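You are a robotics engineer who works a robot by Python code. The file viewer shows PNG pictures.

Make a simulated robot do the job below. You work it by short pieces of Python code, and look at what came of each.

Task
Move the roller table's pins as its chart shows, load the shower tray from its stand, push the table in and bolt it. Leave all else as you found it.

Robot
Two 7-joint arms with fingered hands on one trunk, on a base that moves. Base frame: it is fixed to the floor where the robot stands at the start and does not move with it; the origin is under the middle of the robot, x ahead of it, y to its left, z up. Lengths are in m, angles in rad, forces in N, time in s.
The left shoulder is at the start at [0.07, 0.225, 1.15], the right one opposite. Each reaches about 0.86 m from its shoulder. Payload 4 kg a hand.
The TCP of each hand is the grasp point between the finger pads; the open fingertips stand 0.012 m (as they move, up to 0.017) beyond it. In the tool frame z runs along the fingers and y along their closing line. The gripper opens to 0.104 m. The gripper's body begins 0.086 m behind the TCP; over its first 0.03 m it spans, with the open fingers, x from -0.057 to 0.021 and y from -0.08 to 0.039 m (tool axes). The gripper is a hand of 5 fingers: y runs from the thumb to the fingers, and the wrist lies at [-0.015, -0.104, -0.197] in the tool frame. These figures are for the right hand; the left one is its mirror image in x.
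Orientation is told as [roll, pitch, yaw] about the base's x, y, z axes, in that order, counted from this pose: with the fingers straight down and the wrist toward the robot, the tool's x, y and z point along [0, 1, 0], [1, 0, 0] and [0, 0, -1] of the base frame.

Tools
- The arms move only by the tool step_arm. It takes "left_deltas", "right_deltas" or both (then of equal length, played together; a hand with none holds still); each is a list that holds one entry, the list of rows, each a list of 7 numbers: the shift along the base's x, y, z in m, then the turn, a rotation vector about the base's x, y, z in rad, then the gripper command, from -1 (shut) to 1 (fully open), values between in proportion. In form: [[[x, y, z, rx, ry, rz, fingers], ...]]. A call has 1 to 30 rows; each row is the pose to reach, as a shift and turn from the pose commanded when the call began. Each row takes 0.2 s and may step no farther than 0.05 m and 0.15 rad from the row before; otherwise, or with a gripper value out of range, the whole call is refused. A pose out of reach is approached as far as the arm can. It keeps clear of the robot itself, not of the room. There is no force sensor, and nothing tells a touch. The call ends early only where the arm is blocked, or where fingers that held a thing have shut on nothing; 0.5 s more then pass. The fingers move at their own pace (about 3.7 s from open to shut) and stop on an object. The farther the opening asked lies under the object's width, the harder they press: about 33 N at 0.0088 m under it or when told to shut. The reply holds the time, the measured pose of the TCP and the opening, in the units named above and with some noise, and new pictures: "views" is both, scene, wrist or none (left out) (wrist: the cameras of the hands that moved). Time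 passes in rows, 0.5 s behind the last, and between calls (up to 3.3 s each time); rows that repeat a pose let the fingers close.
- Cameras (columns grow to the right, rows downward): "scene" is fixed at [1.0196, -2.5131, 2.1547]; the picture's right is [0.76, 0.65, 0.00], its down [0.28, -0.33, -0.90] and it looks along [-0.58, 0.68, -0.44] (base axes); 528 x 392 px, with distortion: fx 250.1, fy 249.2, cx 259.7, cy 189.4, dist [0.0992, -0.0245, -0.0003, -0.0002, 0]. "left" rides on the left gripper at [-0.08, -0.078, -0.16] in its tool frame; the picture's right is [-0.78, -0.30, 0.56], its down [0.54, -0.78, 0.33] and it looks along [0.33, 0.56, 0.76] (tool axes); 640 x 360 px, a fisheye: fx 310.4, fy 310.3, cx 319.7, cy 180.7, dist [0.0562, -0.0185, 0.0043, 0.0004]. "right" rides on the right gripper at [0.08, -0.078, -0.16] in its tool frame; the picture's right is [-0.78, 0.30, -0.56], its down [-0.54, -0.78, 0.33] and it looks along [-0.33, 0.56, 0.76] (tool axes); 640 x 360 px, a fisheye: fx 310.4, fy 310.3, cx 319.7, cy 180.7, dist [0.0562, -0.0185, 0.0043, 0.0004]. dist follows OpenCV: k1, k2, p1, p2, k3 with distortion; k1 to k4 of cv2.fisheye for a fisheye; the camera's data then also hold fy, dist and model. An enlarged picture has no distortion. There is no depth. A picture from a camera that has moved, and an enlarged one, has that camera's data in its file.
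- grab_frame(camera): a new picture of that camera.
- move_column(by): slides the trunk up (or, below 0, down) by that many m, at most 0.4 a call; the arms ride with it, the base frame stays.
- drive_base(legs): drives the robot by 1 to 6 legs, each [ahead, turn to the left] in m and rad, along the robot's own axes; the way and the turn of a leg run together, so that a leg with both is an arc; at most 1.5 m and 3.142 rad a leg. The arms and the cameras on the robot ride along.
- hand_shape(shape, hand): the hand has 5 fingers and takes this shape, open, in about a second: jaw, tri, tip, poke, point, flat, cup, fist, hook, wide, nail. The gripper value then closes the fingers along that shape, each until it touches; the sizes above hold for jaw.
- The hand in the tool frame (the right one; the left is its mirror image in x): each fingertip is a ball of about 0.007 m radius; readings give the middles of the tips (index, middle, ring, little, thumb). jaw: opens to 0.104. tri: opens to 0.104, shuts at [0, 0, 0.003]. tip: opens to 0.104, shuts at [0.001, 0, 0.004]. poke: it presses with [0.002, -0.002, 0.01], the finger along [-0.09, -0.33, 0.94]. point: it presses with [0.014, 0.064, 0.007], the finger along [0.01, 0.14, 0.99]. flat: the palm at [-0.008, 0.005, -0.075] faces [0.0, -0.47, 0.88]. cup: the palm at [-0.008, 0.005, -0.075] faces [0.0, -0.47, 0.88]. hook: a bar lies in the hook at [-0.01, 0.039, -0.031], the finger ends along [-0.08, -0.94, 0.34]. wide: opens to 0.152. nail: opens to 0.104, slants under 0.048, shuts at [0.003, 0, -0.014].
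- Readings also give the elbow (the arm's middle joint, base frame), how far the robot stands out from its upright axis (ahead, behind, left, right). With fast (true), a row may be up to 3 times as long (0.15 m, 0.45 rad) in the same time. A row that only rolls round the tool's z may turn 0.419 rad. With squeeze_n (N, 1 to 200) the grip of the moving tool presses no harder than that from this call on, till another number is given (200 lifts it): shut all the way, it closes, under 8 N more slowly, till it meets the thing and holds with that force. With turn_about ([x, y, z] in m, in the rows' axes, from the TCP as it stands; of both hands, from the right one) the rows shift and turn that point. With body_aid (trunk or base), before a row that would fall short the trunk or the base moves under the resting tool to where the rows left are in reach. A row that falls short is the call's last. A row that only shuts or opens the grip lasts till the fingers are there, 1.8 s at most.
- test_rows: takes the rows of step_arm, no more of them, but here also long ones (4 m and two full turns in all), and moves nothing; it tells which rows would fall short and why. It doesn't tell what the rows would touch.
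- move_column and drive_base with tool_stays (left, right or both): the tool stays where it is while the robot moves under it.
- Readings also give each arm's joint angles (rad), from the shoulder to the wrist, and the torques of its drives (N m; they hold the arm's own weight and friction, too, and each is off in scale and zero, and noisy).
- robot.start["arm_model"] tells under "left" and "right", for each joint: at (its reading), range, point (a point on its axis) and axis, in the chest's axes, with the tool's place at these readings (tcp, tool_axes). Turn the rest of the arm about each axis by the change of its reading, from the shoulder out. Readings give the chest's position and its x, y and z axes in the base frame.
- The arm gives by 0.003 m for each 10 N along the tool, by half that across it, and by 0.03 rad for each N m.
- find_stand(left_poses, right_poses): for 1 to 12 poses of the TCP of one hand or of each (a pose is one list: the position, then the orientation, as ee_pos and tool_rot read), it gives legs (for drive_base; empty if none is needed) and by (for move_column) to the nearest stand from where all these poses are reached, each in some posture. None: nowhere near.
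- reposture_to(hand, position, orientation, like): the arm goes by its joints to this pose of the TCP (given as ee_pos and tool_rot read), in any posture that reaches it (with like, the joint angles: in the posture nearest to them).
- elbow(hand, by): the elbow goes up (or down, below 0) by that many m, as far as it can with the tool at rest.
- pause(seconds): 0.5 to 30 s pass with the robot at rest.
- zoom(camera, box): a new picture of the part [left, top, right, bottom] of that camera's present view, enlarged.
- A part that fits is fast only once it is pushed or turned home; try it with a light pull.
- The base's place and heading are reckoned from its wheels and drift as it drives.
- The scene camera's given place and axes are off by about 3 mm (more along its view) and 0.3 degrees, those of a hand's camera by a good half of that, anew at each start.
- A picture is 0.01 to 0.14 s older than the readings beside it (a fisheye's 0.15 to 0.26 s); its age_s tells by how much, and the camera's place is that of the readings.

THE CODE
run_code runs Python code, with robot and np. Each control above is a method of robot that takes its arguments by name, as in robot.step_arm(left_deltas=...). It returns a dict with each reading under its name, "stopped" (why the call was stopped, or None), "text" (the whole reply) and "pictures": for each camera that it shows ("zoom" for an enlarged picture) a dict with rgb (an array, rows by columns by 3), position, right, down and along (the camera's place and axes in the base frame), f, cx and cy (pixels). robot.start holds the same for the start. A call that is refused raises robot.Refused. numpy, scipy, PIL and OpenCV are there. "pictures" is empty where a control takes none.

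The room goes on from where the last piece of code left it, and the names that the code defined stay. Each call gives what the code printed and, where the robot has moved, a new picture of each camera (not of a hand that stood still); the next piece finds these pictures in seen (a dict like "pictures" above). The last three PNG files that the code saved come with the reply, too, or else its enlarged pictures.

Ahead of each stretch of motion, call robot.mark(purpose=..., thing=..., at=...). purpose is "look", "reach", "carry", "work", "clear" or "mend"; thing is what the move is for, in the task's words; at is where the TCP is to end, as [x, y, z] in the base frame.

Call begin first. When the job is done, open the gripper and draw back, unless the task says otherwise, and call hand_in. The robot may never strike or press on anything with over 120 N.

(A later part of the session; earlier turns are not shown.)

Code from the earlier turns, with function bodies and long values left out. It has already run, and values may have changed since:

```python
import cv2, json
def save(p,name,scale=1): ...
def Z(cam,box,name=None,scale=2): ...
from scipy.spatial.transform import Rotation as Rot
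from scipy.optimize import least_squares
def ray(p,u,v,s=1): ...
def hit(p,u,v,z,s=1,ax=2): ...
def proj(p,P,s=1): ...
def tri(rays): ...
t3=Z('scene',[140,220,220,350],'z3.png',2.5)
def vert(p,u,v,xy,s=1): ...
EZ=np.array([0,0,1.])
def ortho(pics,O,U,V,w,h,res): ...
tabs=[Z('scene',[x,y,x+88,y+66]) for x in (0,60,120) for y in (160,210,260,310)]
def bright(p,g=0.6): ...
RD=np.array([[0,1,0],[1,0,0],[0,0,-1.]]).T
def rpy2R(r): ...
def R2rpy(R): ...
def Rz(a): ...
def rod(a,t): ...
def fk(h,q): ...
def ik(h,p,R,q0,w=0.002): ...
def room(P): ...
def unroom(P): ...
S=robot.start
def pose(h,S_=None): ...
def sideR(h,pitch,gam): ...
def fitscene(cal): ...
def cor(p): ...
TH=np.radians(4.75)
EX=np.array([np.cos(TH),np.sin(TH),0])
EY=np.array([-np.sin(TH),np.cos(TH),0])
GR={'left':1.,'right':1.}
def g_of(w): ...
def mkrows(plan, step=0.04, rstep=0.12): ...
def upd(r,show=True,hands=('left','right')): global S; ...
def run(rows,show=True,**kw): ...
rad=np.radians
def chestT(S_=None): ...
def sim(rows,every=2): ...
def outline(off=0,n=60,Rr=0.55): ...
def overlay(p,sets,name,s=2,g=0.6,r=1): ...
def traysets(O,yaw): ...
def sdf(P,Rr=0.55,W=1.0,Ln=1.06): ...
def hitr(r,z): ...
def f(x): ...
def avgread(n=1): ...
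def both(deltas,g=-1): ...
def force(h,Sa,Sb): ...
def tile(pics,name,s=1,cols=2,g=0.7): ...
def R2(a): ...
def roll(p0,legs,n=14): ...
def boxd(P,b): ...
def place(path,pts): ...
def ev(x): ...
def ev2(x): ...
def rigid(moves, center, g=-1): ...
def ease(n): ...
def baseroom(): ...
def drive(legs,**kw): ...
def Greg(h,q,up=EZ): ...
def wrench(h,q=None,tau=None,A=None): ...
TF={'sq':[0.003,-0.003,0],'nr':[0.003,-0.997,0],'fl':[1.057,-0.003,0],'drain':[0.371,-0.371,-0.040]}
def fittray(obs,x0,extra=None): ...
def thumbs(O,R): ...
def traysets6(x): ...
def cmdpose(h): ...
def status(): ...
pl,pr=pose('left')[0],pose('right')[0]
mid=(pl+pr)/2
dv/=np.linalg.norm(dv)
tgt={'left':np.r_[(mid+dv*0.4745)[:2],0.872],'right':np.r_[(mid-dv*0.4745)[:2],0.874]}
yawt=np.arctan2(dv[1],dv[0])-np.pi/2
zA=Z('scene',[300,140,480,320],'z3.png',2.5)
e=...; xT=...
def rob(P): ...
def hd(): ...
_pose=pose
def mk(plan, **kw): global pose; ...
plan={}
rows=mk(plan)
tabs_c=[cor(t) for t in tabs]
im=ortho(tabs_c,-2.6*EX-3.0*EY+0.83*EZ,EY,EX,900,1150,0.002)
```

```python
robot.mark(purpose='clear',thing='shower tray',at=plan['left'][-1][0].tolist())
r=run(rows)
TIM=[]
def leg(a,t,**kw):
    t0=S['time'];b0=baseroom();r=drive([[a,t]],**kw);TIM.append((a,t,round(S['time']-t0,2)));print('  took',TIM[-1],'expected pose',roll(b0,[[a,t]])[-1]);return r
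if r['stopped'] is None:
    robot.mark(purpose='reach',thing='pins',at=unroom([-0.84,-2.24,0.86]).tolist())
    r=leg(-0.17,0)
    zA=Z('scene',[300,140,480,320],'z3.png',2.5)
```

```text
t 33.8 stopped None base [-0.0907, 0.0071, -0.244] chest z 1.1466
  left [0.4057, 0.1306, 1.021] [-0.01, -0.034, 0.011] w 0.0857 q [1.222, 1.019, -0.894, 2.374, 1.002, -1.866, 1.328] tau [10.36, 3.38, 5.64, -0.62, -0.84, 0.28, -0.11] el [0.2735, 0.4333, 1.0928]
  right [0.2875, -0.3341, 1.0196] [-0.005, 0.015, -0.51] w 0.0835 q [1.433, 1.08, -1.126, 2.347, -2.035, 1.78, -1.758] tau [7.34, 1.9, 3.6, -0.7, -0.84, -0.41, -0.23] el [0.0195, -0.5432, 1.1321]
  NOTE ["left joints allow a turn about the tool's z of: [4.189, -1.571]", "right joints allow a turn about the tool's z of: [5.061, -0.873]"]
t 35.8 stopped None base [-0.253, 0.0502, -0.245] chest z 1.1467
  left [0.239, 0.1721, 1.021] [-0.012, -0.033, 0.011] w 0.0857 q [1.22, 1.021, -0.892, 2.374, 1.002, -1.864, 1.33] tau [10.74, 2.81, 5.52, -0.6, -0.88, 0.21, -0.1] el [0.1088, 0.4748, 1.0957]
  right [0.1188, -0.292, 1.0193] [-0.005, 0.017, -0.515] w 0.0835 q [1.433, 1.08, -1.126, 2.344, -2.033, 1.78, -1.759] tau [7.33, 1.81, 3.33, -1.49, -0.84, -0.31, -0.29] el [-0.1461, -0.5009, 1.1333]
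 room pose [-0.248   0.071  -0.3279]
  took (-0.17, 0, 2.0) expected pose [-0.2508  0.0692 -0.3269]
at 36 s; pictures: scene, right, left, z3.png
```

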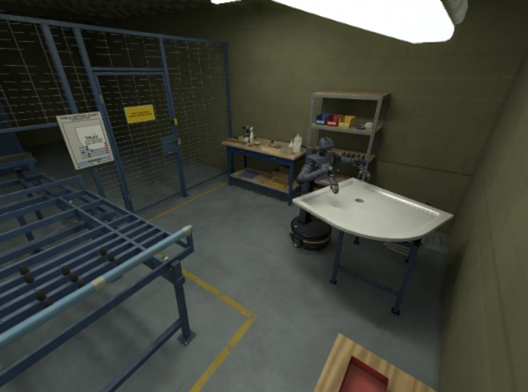

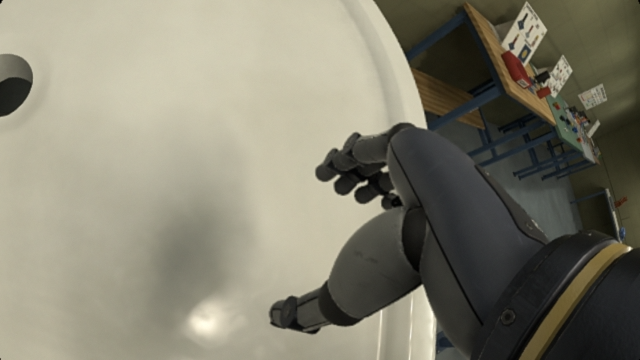

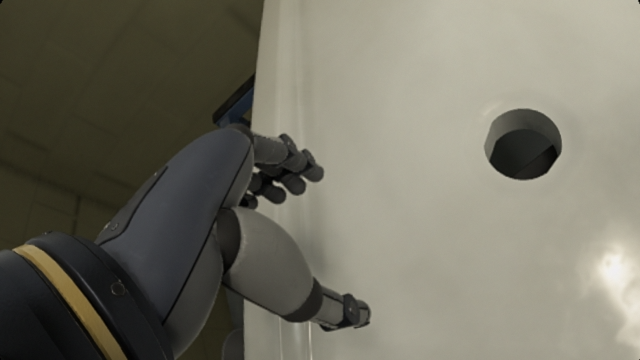

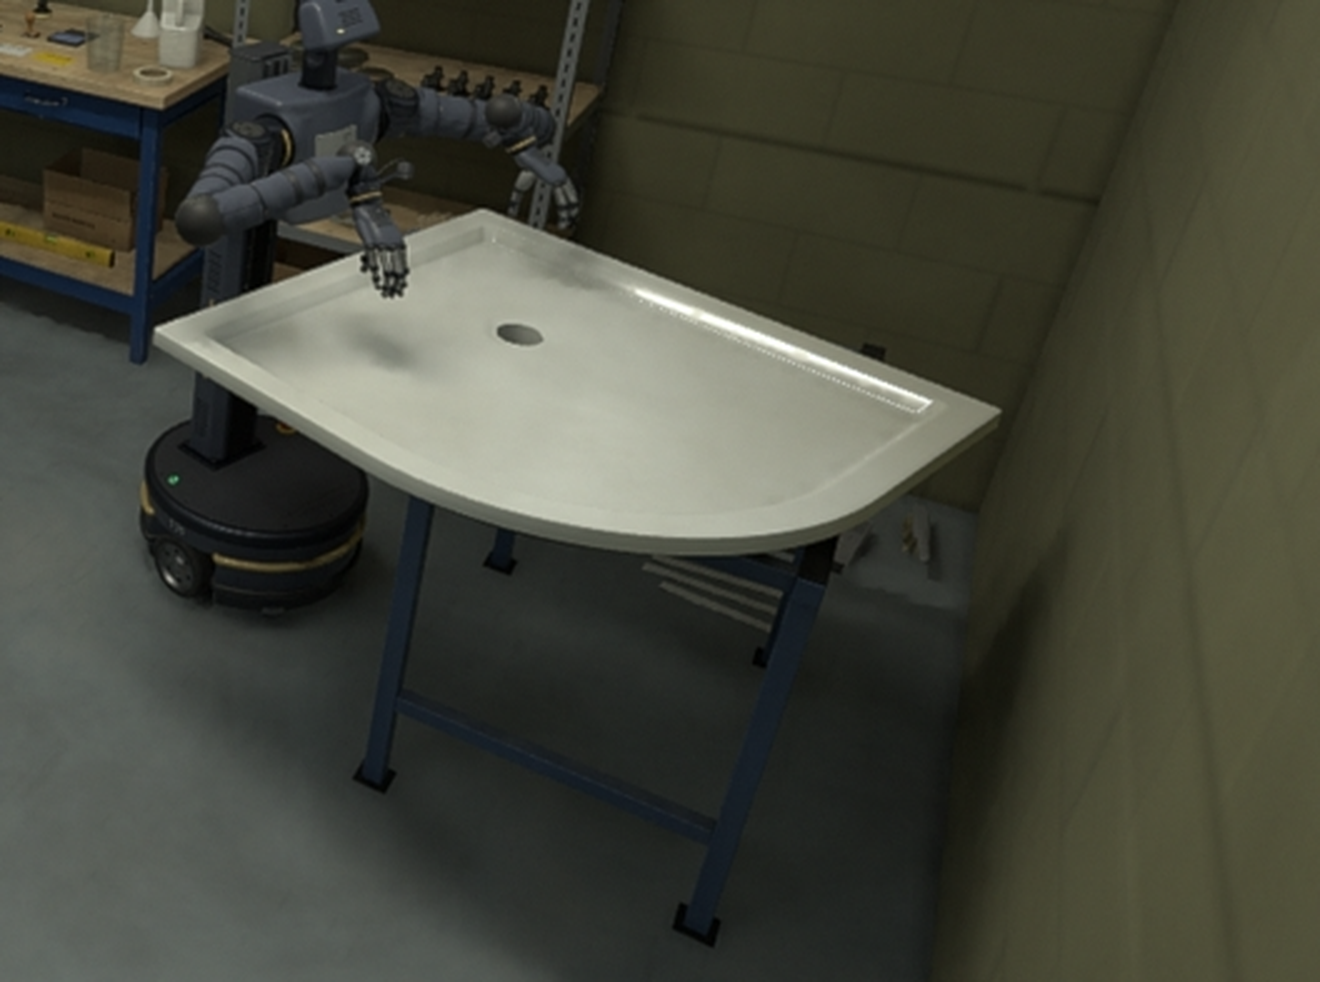

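```python
print(tri([ray(seen['left'],523,143),ray(seen['right'],3,85)]),xT[:3]+Rz(xT[5])@TF['drain'])
b=baseroom();T1=np.array([-0.937,-0.95]);dv=T1-b[:2];h1_=np.arctan2(dv[1],dv[0])
r=leg(0,h1_-b[2])
if r['stopped'] is None: r=leg(np.linalg.norm(dv),0)
if r['stopped'] is None: r=leg(0.33,-np.pi/2-baseroom()[2])
print(TIM)
```

```text
(array([ 0.3066, -0.0097,  0.8398]), [0.0009, 0.0009]) [ 0.2987 -0.0034  0.8526]
t 40.6 stopped None base [-0.2592, 0.0527, -2.158] chest z 1.1467
  left [-0.3065, -0.4539, 1.0222] [-0.013, -0.034, -1.901] w 0.0857 q [1.218, 1.021, -0.89, 2.374, 1.004, -1.864, 1.33] tau [10.16, 3.48, 5.59, -0.07, -0.83, 0.29, -0.09] el [0.0206, -0.4325, 1.0943]
  right [-0.7065, -0.187, 1.0211] [-0.004, 0.016, -2.427] w 0.0835 q [1.433, 1.082, -1.126, 2.346, -2.033, 1.78, -1.761] tau [7.13, 0.91, 2.71, -1.12, -0.92, -0.32, -0.31] el [-0.8127, 0.1331, 1.1309]
 room pose [-0.2539  0.074  -2.2409]
  took (0, np.float64(-1.8365524856447821), 4.8) expected pose [-0.248   0.071  -2.1645]
t 47.1 stopped None base [-0.9366, -1.0177, -2.105] chest z 1.146
  left [-0.9617, -1.5262, 1.0224] [-0.014, -0.033, -1.85] w 0.0857 q [1.218, 1.021, -0.89, 2.374, 1.004, -1.864, 1.33] tau [10.51, 3.32, 5.4, -0.16, -1.02, 0.24, -0.03] el [-0.6358, -1.4867, 1.094]
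  right [-1.3741, -1.2795, 1.021] [-0.006, 0.016, -2.377] w 0.0835 q [1.433, 1.08, -1.126, 2.346, -2.033, 1.78, -1.761] tau [7.34, 1.83, 3.41, -1.05, -1.01, -0.28, -0.17] el [-1.4939, -0.9654, 1.1325]
 room pose [-1.0177 -0.9366 -2.1879]
  took (np.float64(1.2317276076163017), 0, 6.5) expected pose [-1.0189 -0.8914 -2.2409]
t 49.6 stopped None base [-1.0085, -1.3274, -1.488] chest z 1.1467
  left [-0.7367, -1.7591, 1.0218] [-0.017, -0.031, -1.231] w 0.0857 q [1.22, 1.021, -0.89, 2.372, 1.002, -1.864, 1.328] tau [10.75, 2.68, 5.62, -0.43, -0.88, 0.26, -0.1] el [-0.4955, -1.5366, 1.0945]
  right [-1.2135, -1.796, 1.0194] [-0.004, 0.018, -1.756] w 0.0835 q [1.433, 1.082, -1.124, 2.347, -2.033, 1.782, -1.759] tau [7.66, 1.59, 3.48, -1.11, -0.86, -0.25, -0.29] el [-1.498, -1.6112, 1.1316]
 room pose [-1.115  -1.2393 -1.5709]
  took (0.33, np.float64(0.6171068126748342), 2.5) expected pose [-1.1163 -1.2461 -1.5708]
[(-0.17, 0, 2.0), (0, np.float64(-1.8365524856447821), 4.8), (np.float64(1.2317276076163017), 0, 6.5), (0.33, np.float64(0.6171068126748342), 2.5)]
at 50 s; pictures: scene, right, left
```

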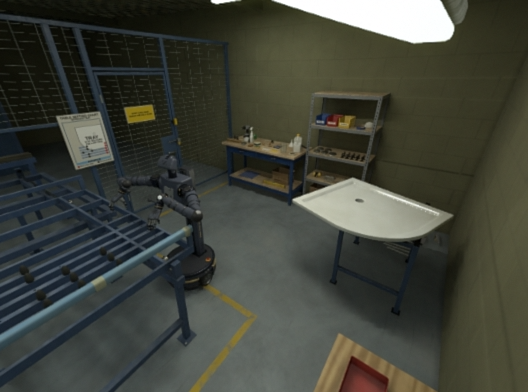

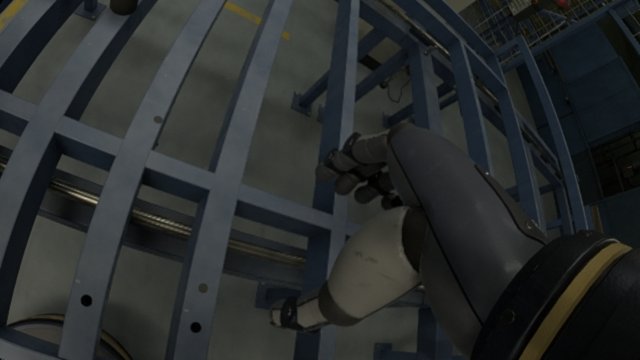

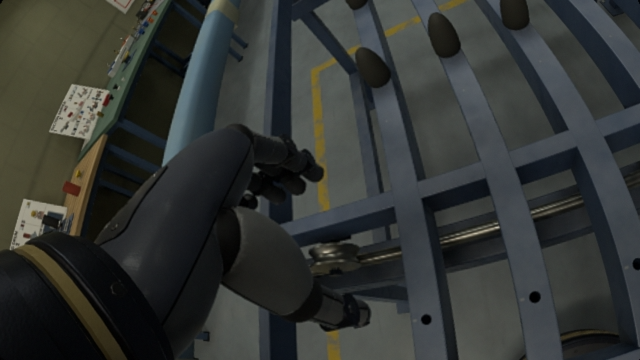

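```python
from scipy import ndimage as ndi
def G(cam): return robot.grab_frame(camera=cam)['pictures'][cam]
def ZA(cam,u,v,w=30):
    W,H=(528,392) if cam=='scene' else (640,360)
    u0=int(np.clip(round(u-w),0,W-2*w));v0=int(np.clip(round(v-w),0,H-2*w))
    return Z(cam,[u0,v0,u0+2*w,v0+2*w])
def blob(p,u,v,rad_):
    g=cv2.GaussianBlur(p['rgb'].astype(np.float32).mean(2),(0,0),1.0);H,W=g.shape
    yy,xx=np.mgrid[:H,:W];m=np.hypot(xx-u,yy-v)<rad_
    gs=cv2.GaussianBlur(g,(0,0),3);i=np.argmin(np.where(np.hypot(xx-u,yy-v)<rad_*.5,gs,1e9));v0,u0=np.unravel_index(i,g.shape)
    m=np.hypot(xx-u0,yy-v0)<rad_*1.3
    thr=(gs[v0,u0]+np.percentile(g[m],70))/2
    lab,_=ndi.label((g<thr)&m);k=ndi.binary_fill_holes(lab==lab[v0,u0])
    return xx[k].mean(),yy[k].mean(),k
def holeray(cam,u,v,full=None):
    full=full or G(cam);z=ZA(cam,u,v);o,d=ray(full,u,v);uv=proj(z,o+d)[0]
    a,b_,k=blob(z,*uv,z['f']*(0.035 if cam!='scene' else 0.006))
    return z,(a,b_),k
Lf,Rf=G('left'),G('right')
HO={}
for n,cam,f_,uv in [('E1','left',Lf,(426,319)),('E2','left',Lf,(534,297)),('E4','right',Rf,(86,300)),('E5','right',Rf,(195,327))]:
    HO[n]=holeray(cam,*uv,f_);print(n,HO[n][1],HO[n][2].sum(),HO[n][0]['f'])
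tile([HO[n][0] for n in HO],'z1.png',0.8,g=.5)
a1=Z('left',[470,90,640,260]);save(bright(a1,.5),'z2.png',1.5)
a2=Z('right',[0,70,170,240]);save(bright(a2,.5),'z3.png',1.5)
for z in (0.80,0.82,0.84):
    H=np.array([hit(HO[n][0],*HO[n][1],z) for n in HO]);print(z,room(H)[:,:2].ravel(),np.diff(room(H)[:,0]))
```

```text
E1 (np.float64(303.50305474095796), np.float64(302.7814027370479)) 8184 2387.5
E2 (np.float64(290.5424621461488), np.float64(294.1184990125082)) 7595 1713.5
E4 (np.float64(362.9440046063049), np.float64(295.0499496185404)) 6947 1520.7
E5 (np.float64(351.22419468610394), np.float64(298.60474958852575)) 8506 2281.1
0.8 [-0.8747 -1.6387 -1.0024 -1.6366 -1.2187 -1.6142 -1.3469 -1.6114] [-0.1276 -0.2164 -0.1281]
0.82 [-0.8801 -1.6383 -1.001  -1.6364 -1.221  -1.6155 -1.3424 -1.6128] [-0.1209 -0.22   -0.1214]
0.84 [-0.8854 -1.6379 -0.9996 -1.6361 -1.2232 -1.6168 -1.3379 -1.6142] [-0.1142 -0.2236 -0.1147]
at 50 s; pictures: z1.png, z2.png, z3.png
```

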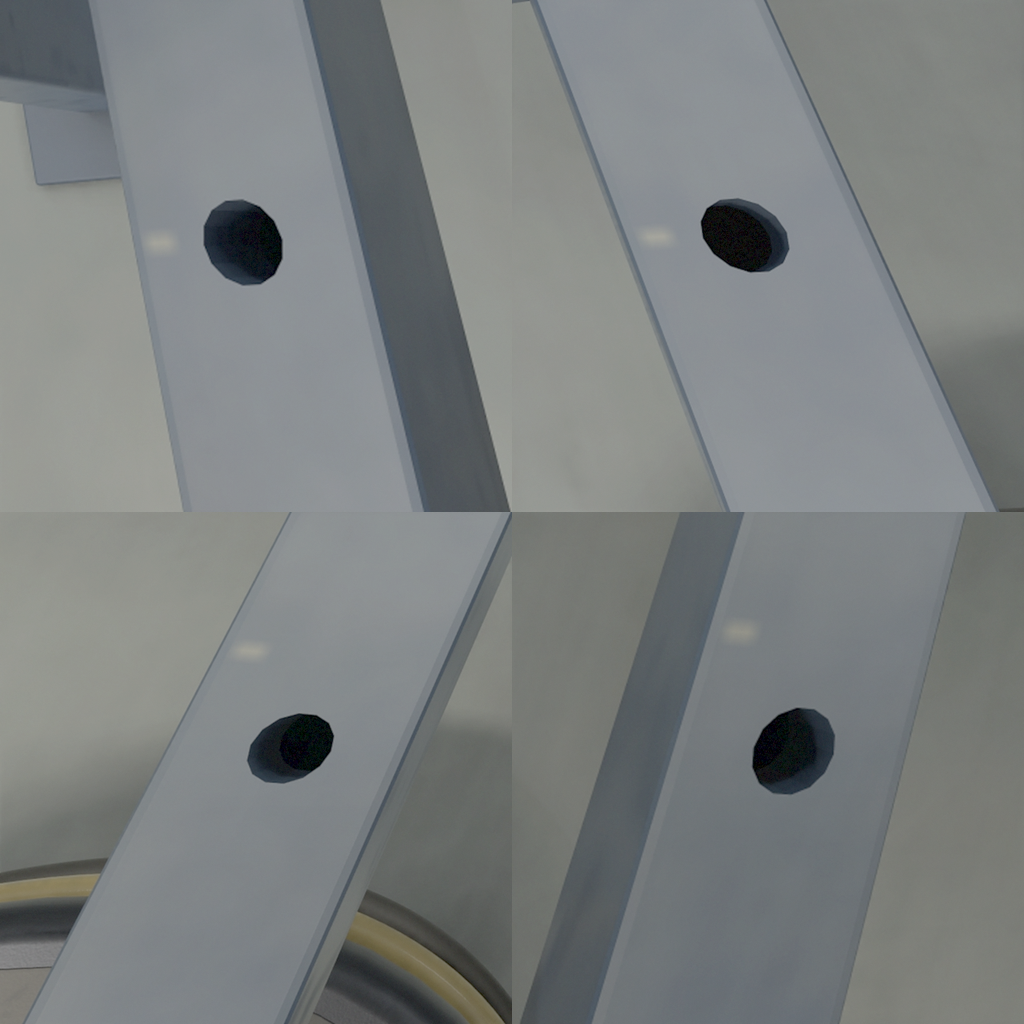

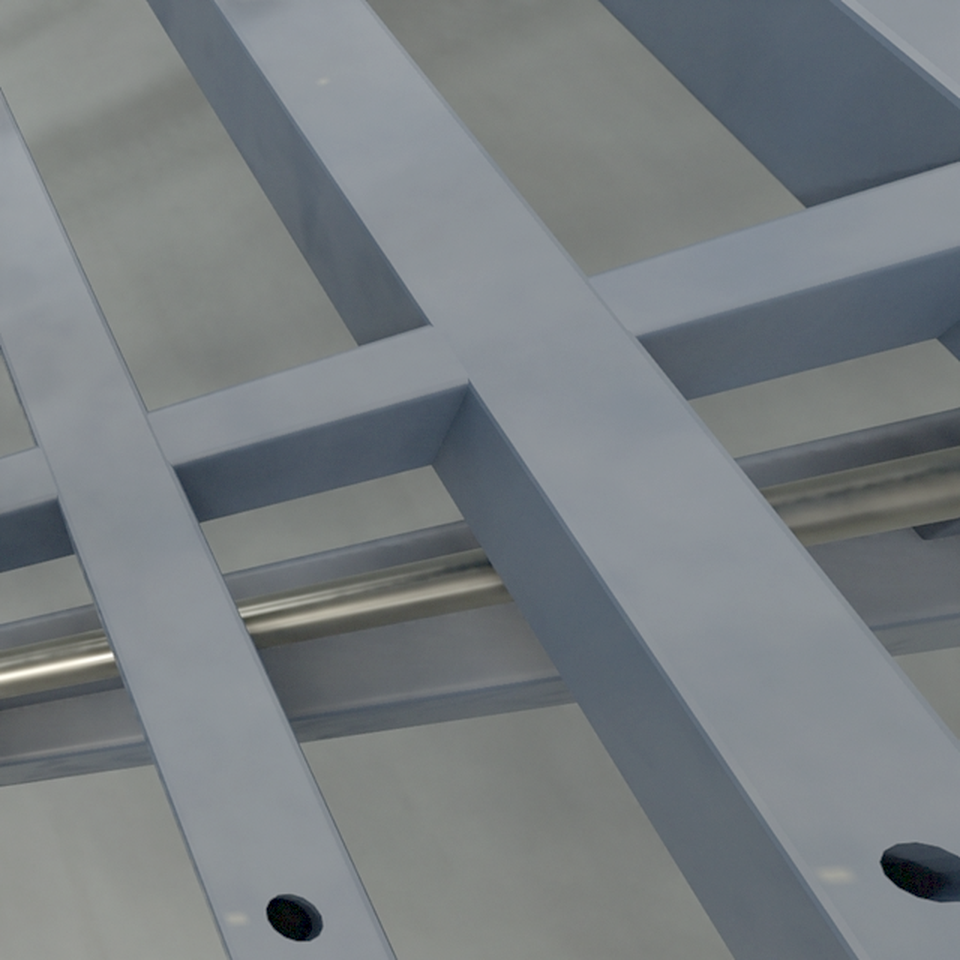

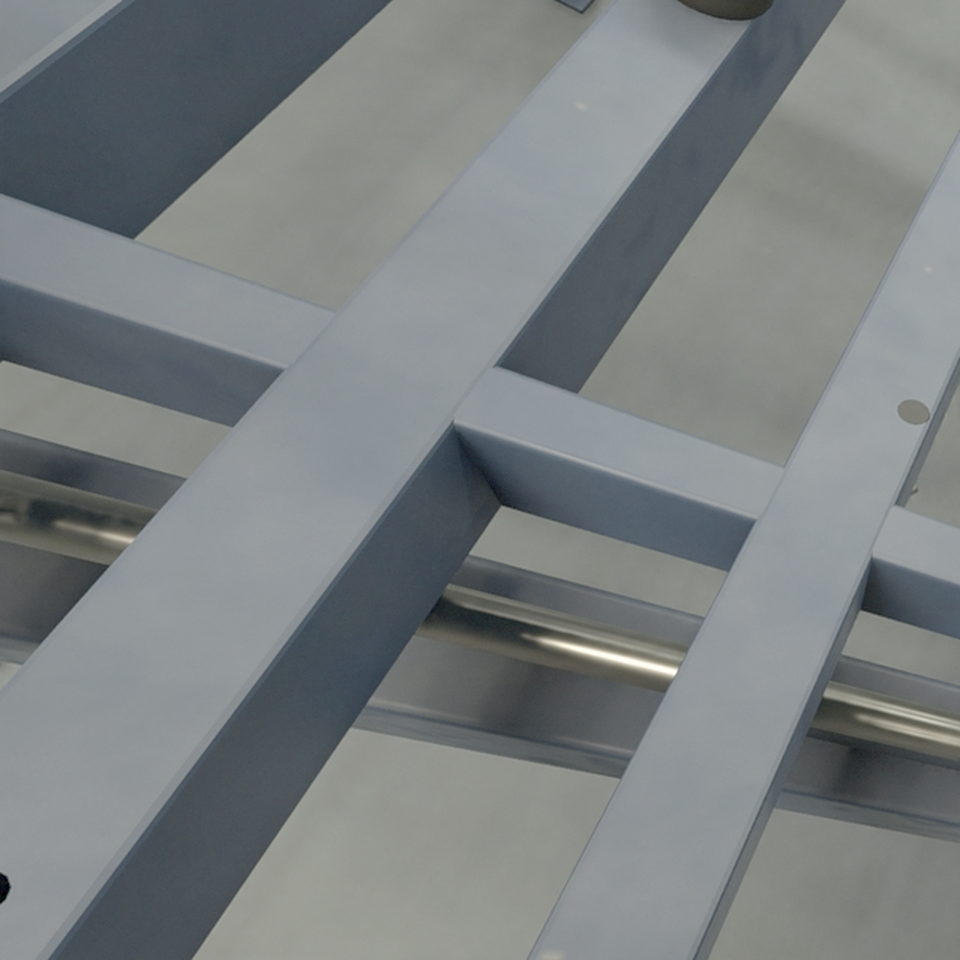

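```python
print(tri([ray(a1,322,82,1.5),ray(a2,581,106,1.5)]),tri([ray(a1,470,382,1.5),ray(a2,287,370,1.5)]),tri([ray(a1,637,335,1.5),ray(a2,455,422,1.5)]))
pz=[ZA('left',372,68,35),ZA('left',444,35,35),ZA('left',515,15,35),ZA('right',122,5,35)]
tile(pz,'z1.png',0.9,g=.5)
tb=Z('right',[400,0,640,200]);save(bright(tb,.5),'z2.png',1.5)
```

```text
(array([-0.9497, -1.986 ,  0.8373]), [0.0001, 0.0001]) (array([-0.9458, -1.8582,  0.8376]), [0.0, 0.0]) (array([-0.9812, -1.8605,  0.8381]), [0.0001, 0.0001])
at 50 s; pictures: z1.png, z2.png
```

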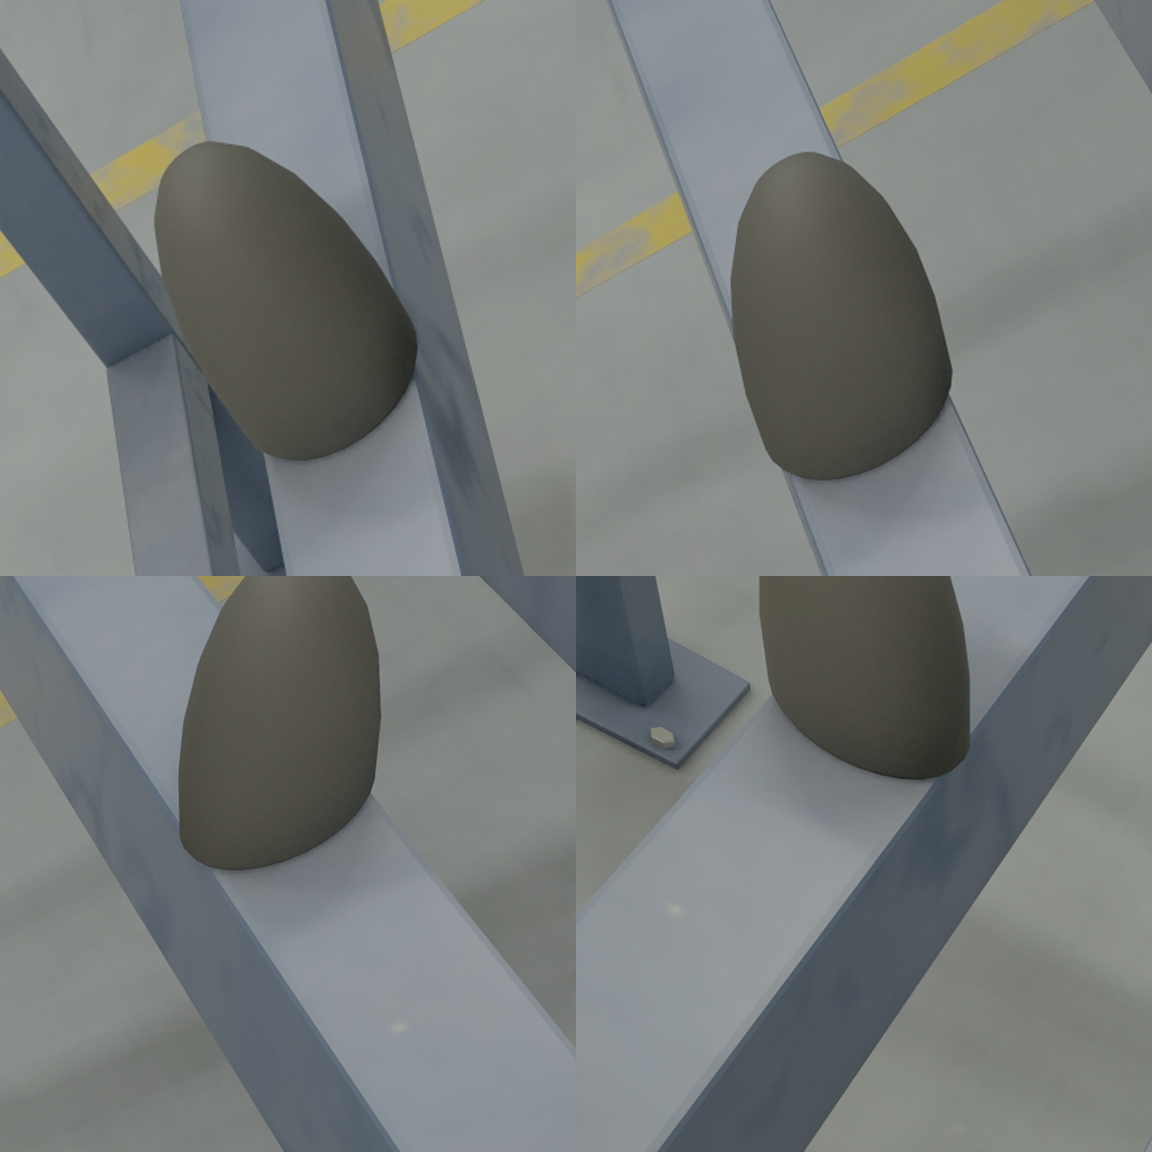

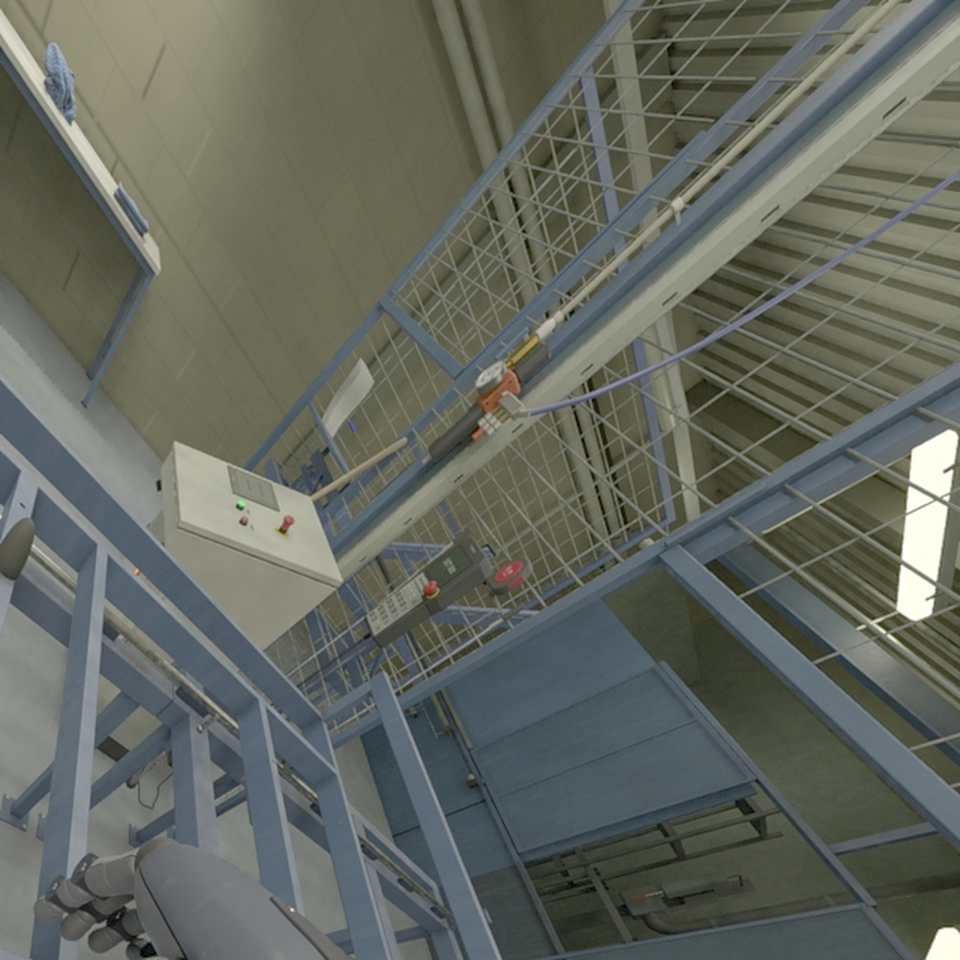

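```python
o,d=ray(tb,205,722,1.5);uv=proj(Rf,o+d)[0];print(uv,room(hitr((o,d),0.72)))
bz0=ZA('right',*uv,16);save(bright(bz0,.55),'z2.png',1.5)
ZT=0.839
# silhouette points (tile coordinates) of D1 and D2
sil={0:[(212,141),(247,148),(300,184),(345,235),(381,285),(416,338),(156,215),(166,285),(200,362),(248,432),(170,168)],
     1:[(808,152),(850,168),(917,250),(935,297),(951,368),(731,285),(738,225),(745,392),(770,457),(760,178)],
     2:[(180,835),(180,770),(197,645),(375,775),(380,715),(367,605)],3:[(772,690),(760,610),(969,740),(962,630)]}
rim={0:[(300,460),(350,446),(395,410),(275,455)],1:[(820,479),(880,465),(930,430),(790,473)],2:[(235,869),(300,856),(350,828),(195,857)],3:[(915,778),(860,769),(805,737),(955,768)]}
def traw(i,u,v): return ray(pz[i],u-576*(i%2),v-576*(i//2),0.9)
def pind(r,c,R0,Hh,n=2.0,ax=EZ):
    o,d=r;t0=(c+ax*Hh/2-o)@d;t=t0+np.linspace(-.06,.06,481);P=o+t[:,None]*d-c
    z=P@ax;rr=np.linalg.norm(P-z[:,None]*ax,axis=1)
    f=(np.sqrt((rr/R0)**2+(np.abs(z)/Hh)**n)-1)*R0
    return np.maximum(f,-z).min()
def f(x):
    C=[np.r_[x[0:2],ZT],np.r_[x[2:4],ZT],np.r_[x[4:6],ZT],np.r_[x[6:8],ZT]];r=[]
    for i in sil:
        r+=[pind(traw(i,*uv),C[i],x[8],x[9],x[10]) for uv in sil[i]]
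        r+=[np.linalg.norm(hitr(traw(i,*uv),ZT)-C[i])-x[8] for uv in rim[i]]
    return r
x0=np.r_[np.concatenate([hitr(traw(i,*uv),ZT)[:2] for i,uv in enumerate([(335,385),(862,410),(277,810),(870,715)])]),0.02,0.065,2]
s=least_squares(f,x0,x_scale=[.01]*10+[1]);print(s.x,np.abs(s.fun).max())
PR,PH,PN=s.x[8:]
PIN={'D1':np.r_[s.x[0:2],ZT],'D2':np.r_[s.x[2:4],ZT],'D3':np.r_[s.x[6:8],ZT]}
HOLE={n:hit(HO[n][0],*HO[n][1],ZT) for n in HO}
print({k:room(v) for k,v in {**PIN,**HOLE}.items()})
for n in HO:
    z,_,k=HO[n];yy,xx=np.nonzero(k&~ndi.binary_erosion(k));P=np.array([hit(z,a,b_,ZT) for a,b_ in zip(xx,yy)]);print(n,2*np.linalg.norm(P-HOLE[n],axis=1).mean())
```

```text
[429.0315  49.5451] [-1.9918 -2.6377  0.72  ]
[-0.7227 -2.0545 -0.8376 -2.0624 -0.9494 -2.0701 -0.9502 -2.0698  0.0201  0.0679  2.8126] 0.0014897028498731299
{'D1': array([-0.8903, -1.9876,  0.839 ]), 'D2': array([-1.0055, -1.986 ,  0.839 ]), 'D3': array([-1.1183, -1.984 ,  0.839 ]), 'E1': array([-0.8851, -1.6379,  0.839 ]), 'E2': array([-0.9996, -1.6361,  0.839 ]), 'E4': array([-1.2231, -1.6167,  0.839 ]), 'E5': array([-1.3381, -1.6141,  0.839 ])}
E1 0.011901053728564115
E2 0.011875528382834951
E4 0.011924309721008533
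E5 0.011959832050031918
at 50 s; pictures: z2.png
```

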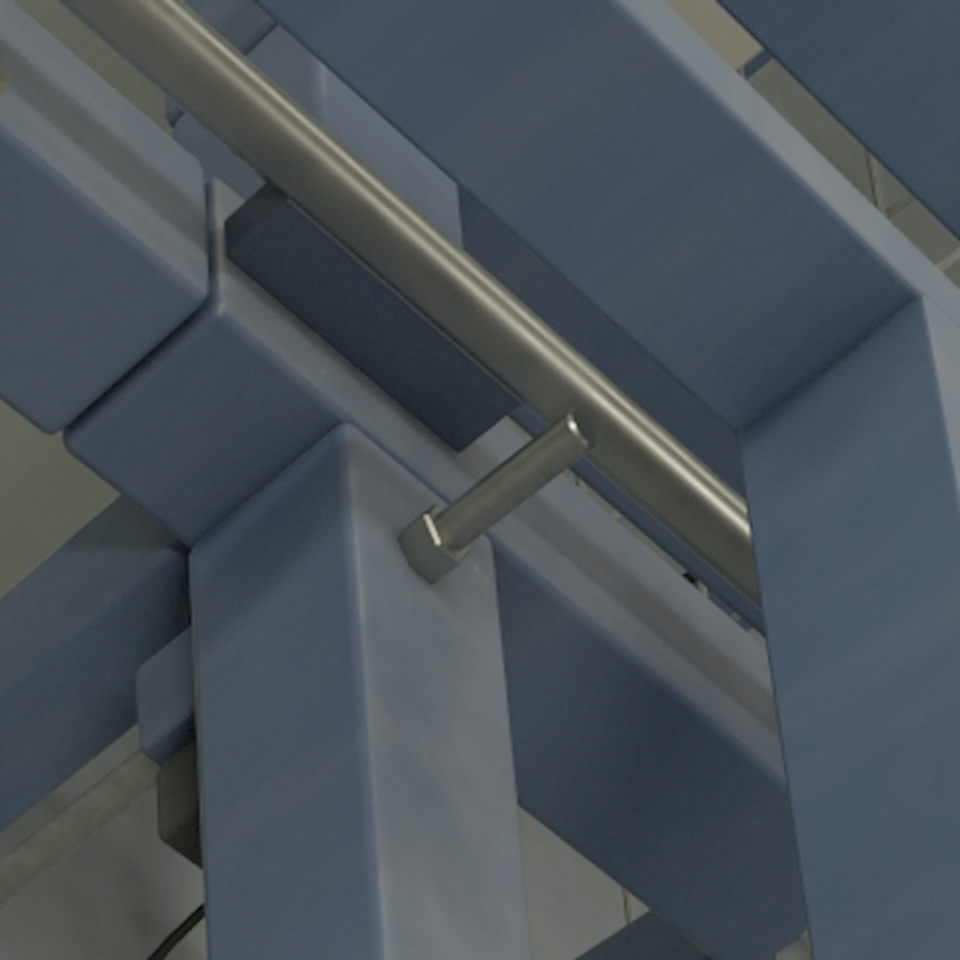

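```python
YT=TH-np.pi/2
RP={'left':Rz(YT-rad(10))@RD,'right':Rz(YT+rad(15))@RD}
robot.mark(purpose='reach',thing='pins',at=(PIN['D1']+0.024*EZ).tolist())
for h in ('left','right'):
    upd(robot.hand_shape(shape='tri',hand=h),False);GR[h]=1.;print(S[h+'_fingertips'])
plan={'left':[(PIN['D1']+0.10*EZ,RP['left'],g_of(0.07))],'right':[(PIN['D3']+0.10*EZ,RP['right'],g_of(0.07))]}
tst={h:plan[h]+[(plan[h][0][0]-0.076*EZ,RP[h],0),(plan[h][0][0],RP[h],0),(HOLE[n]+0.1*EZ,RP[h],0),(HOLE[n]+0.024*EZ,RP[h],0)] for h,n in (('left','E2'),('right','E4'))}
t=robot.test_rows(**mk(tst))['text'];print(t)
r=run(mk(plan))
```

```text
[[-0.0075, 0.0587, 0.0028], [0.0091, 0.0591, 0.0035], [0.0254, -0.0076, -0.0505], [0.0353, -0.0088, -0.0554], [0.0008, -0.0587, 0.0019]]
[[0.0094, 0.0582, 0.0027], [-0.0085, 0.0591, 0.004], [-0.0252, -0.0067, -0.0501], [-0.0362, -0.0093, -0.056], [0.0001, -0.0593, 0.0014]]
Traceback (most recent call last):
  File "code40", line 8, in <module>
    t=robot.test_rows(**mk(tst))['text'];print(t)
      ~~~~~~~~~~~~~~~^^^^^^^^^^^
Refused: the rows must be a list of 1 to 30 entries
at 51 s; pictures: scene, right, left
```

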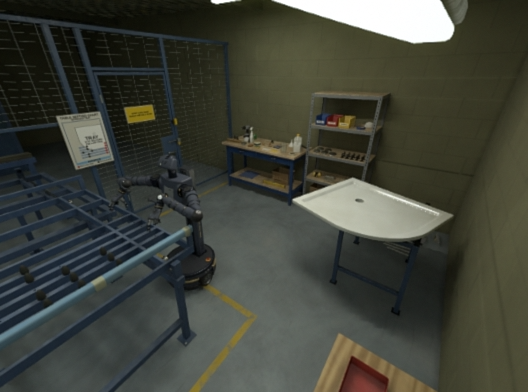

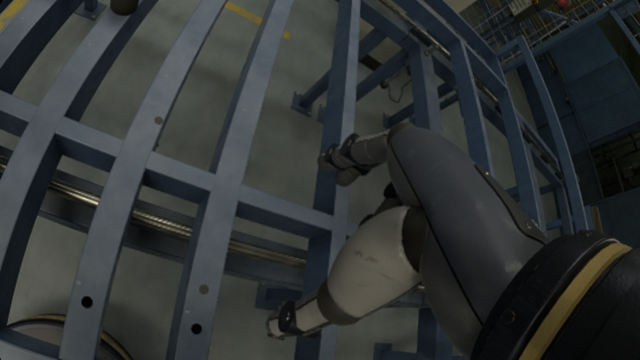

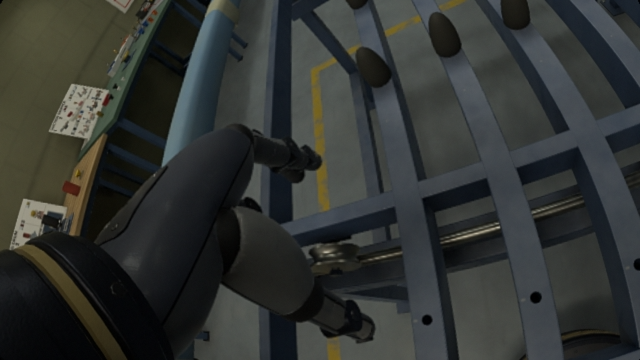

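```python
def test(plan):
    rows={}
    for h,ws in plan.items():
        p,R,_=cmdpose(h);rows[h+'_deltas']=[[[*map(float,w[0]-p),*map(float,Rot.from_matrix(w[1]@R.T).as_rotvec()),float(w[2])] for w in ws]]
    t=robot.test_rows(**rows)['text'];print([l for l in t.split('\n') if 'fingertips' not in l]);return 'every row is in reach' in t
test(tst)
if test({h:tst[h][:2] for h in tst}): r=run(mk(plan))
```

```text
['right hand would fall short: row 4, 5 (row 4: joint 4 at its end (1 is at the shoulder); short by 0.014 m and 0.0 rad; another posture of the arm reaches the last pose; with body_aid the robot looks for a place from which the rows are in reach)']
['every row is in reach']
t 52.9 stopped stopped in row 6 (left hand): the arm was blocked; the commanded pose is now the measured one base [-1.0085, -1.3274, -1.486] chest z 1.1477
  left [-0.7272, -1.878, 0.9954] [-0.003, -0.025, -1.387] w 0.0507 q [1.196, 0.881, -0.953, 1.946, 0.887, -1.581, 0.953] tau [11.59, 1.33, 6.43, 1.21, -0.87, 0.43, -0.03] el [-0.5194, -1.5711, 1.0774]
  right [-1.1116, -1.9047, 0.9895] [-0.005, 0.011, -1.55] w 0.088 q [1.417, 0.705, -1.248, 1.908, -2.208, 1.588, -1.983] tau [11.58, 0.65, 4.37, -0.31, -0.76, -0.44, -0.27] el [-1.4076, -1.6974, 1.1109]
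  NOTE ["left joints allow a turn about the tool's z of: [3.491, -2.269]", "right joints allow a turn about the tool's z of: [5.236, -0.698]", 'stopped in row 6 (left hand): the arm was blocked; the commanded pose is now the measured one']
at 53 s; pictures: scene, right, left
```

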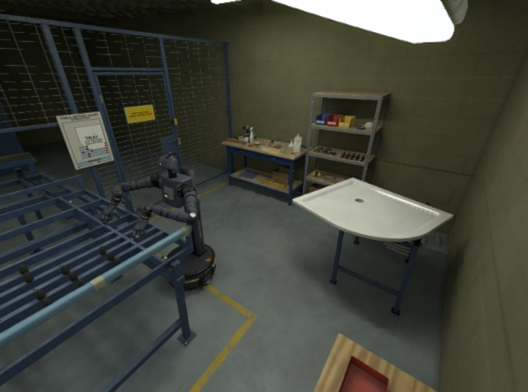

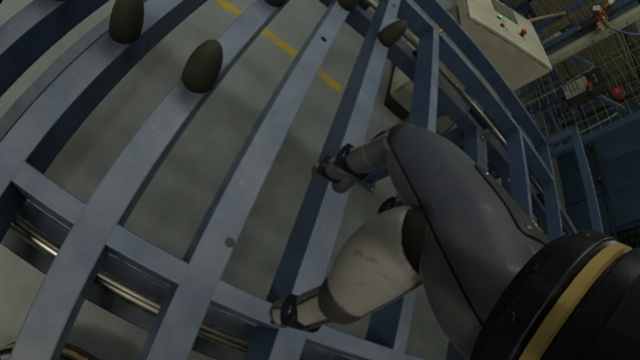

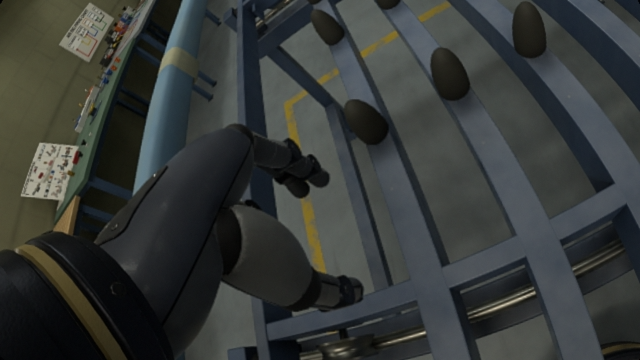

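```python
hz=Z('scene',[150,195,230,260]);save(bright(hz,.7),'z1.png',2.5)
c0=hit(cor(t3),754,198,ZT,2.5);print(room(c0),vert(cor(t3),730,40,c0,2.5))
print(S['left_fingertips'],S['right_fingertips'],room(S['left_elbow']))
Lf,Rf=G('left'),G('right')
def pinpts(c,ax=EZ,zs=(0,)):
    a=np.linspace(0,2*np.pi,40);u=np.cross(ax,[1,0,0]);u/=np.linalg.norm(u);v=np.cross(ax,u)
    return np.vstack([c+ax*z+PR*np.sqrt(1-(z/PH)**PN)*(np.outer(np.cos(a),u)+np.outer(np.sin(a),v)) for z in zs])
z=Z('left',[330,20,490,160]);overlay(z,[(pinpts(PIN[k],zs=(0,.03,.055,.066)),(255,0,0)) for k in PIN],'z2.png',1.5)
print(cmdpose('left')[0],cmdpose('right')[0])
```

```text
[-0.5801 -1.5658  0.839 ] [-0.4491 -1.6094  1.0376]
[[-0.0075, 0.0382, 0.0057], [0.0085, 0.0389, 0.0043], [0.0255, -0.0066, -0.0589], [0.0356, -0.0079, -0.0645], [-0.0008, -0.0249, 0.0057]] [[0.0074, 0.0478, 0.0052], [-0.0093, 0.0493, 0.0039], [-0.0247, -0.0066, -0.056], [-0.0364, -0.0086, -0.0621], [-0.0002, -0.0498, 0.0025]] [-0.6477 -1.5227  1.0774]
[-0.7259 -1.8753  0.9943] [-1.1098 -1.9072  0.9899]
at 53 s; pictures: scene, left, z1.png, z2.png
```

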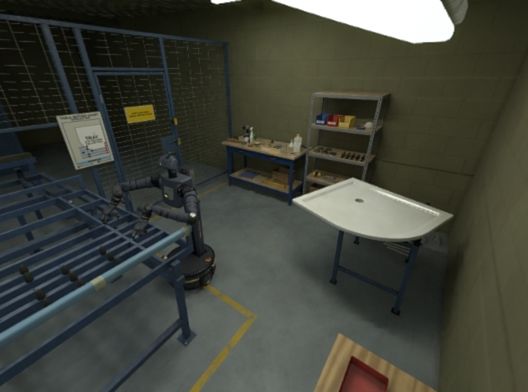

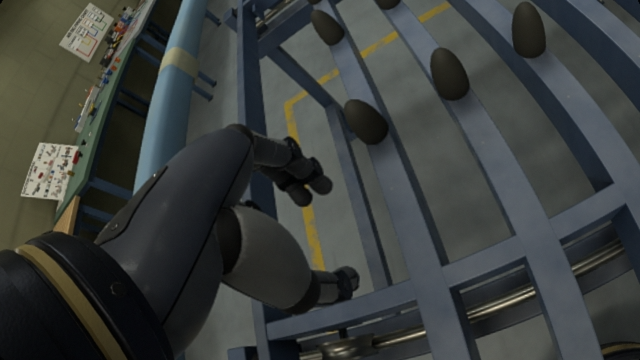

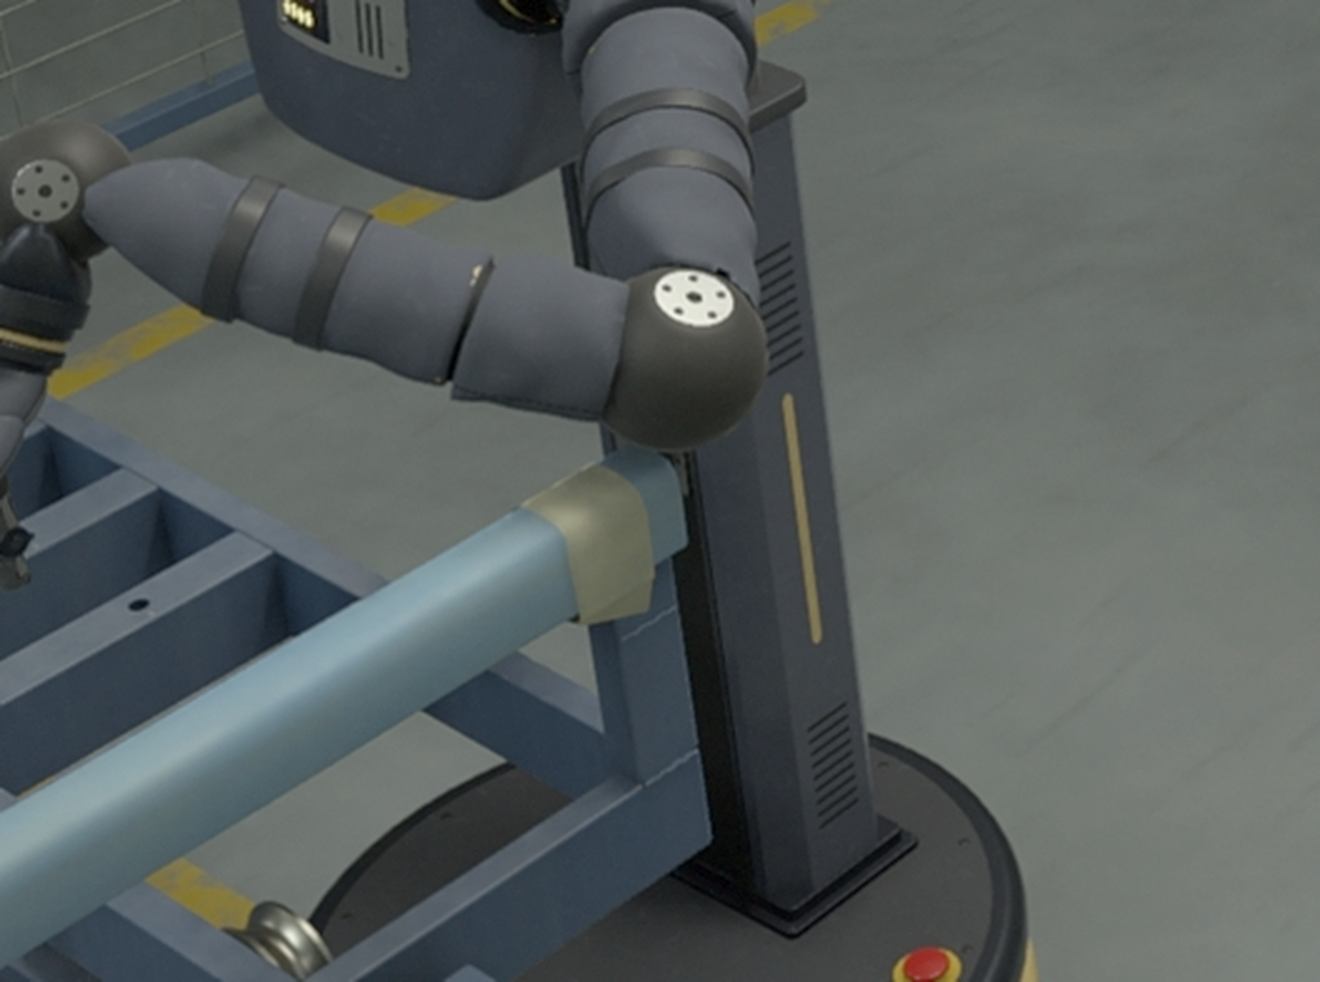

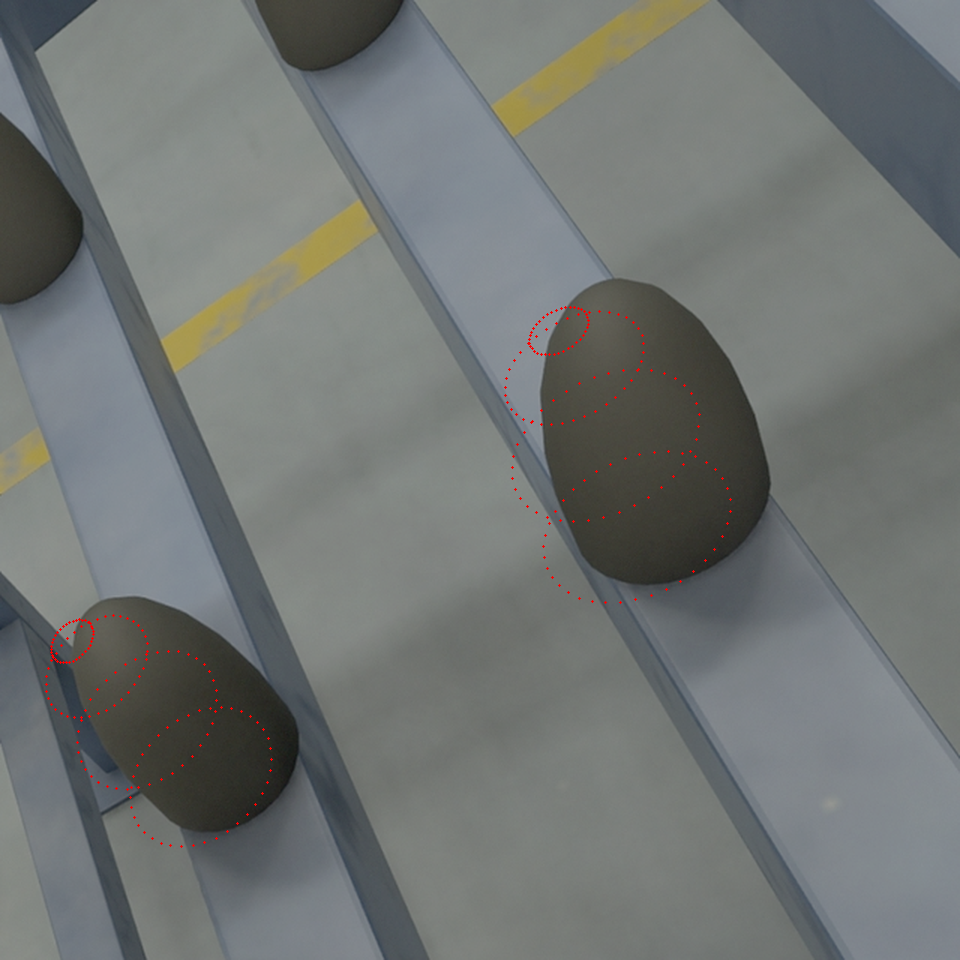

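```python
print('table moved',room(hit(cor(hz),697,750,ZT,2.5)-c0))
def circ(pts,R0=None):
    P=np.array(pts)[:,:2];R0=R0 or PR
    s=least_squares(lambda c:np.linalg.norm(P-c,axis=1)-R0,P.mean(0));return np.r_[s.x,pts[0][2]]
d2=circ([hit(z,u,v,ZT,1.5) for u,v in [(600,573),(650,584),(710,567),(755,528),(768,495)]]);dsh=d2-PIN['D2'];print(room(dsh))
for D in (PIN,HOLE):
    for k in D: D[k]=D[k]+dsh
robot.mark(purpose='mend',thing='pins',at=S['left_ee_pos'])
upd(robot.elbow(hand='left',by=0.10),hands=['left'])
robot.mark(purpose='reach',thing='pins',at=(PIN['D1']+0.024*EZ).tolist())
plan={'left':[(PIN['D1']+0.10*EZ,RP['left'],g_of(0.07))],'right':[(PIN['D3']+0.10*EZ,RP['right'],g_of(0.07))]}
GR['left']=GR['right']=g_of(0.07)
rows=mk(plan,step=0.035)
if S['left_elbow'][2]>1.15: r=run(rows)
```

```text
table moved [-0.007   0.0015  0.    ]
[-0.0082  0.0007  0.    ]
t 55.0 stopped None base [-1.0085, -1.3274, -1.486] chest z 1.1436
  left [-0.7252, -1.8765, 0.9942] [-0.008, -0.023, -1.385] w 0.0812 q [1.71, 0.976, -1.6, 1.944, 1.08, -1.307, 1.138] tau [12.92, -0.95, 7.37, -0.74, -0.94, 0.34, -0.09] el [-0.5044, -1.5561, 1.1681]
t 57.5 stopped None base [-1.0085, -1.3274, -1.486] chest z 1.1438
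  left [-0.7313, -2.0552, 0.9384] [-0.005, 0.004, -1.654] w 0.068 q [1.557, 0.529, -1.567, 1.011, 1.34, -0.955, 0.387] tau [18.63, -0.2, 6.19, -0.07, -0.36, 0.79, -0.05] el [-0.6078, -1.6578, 1.1403]
  right [-0.9588, -2.0704, 0.9394] [0.006, 0.002, -1.243] w 0.0719 q [1.447, 0.103, -1.297, 0.843, -2.14, 1.107, -2.618] tau [15.52, 0.01, 3.03, 1.35, -0.56, -0.91, -0.2] el [-1.2157, -1.7457, 1.1098]
  NOTE ["left joints allow a turn about the tool's z of: [0.698, -1.396]", "right joints allow a turn about the tool's z of: [0.873, -0.175]"]
at 58 s; pictures: scene, right, left
```

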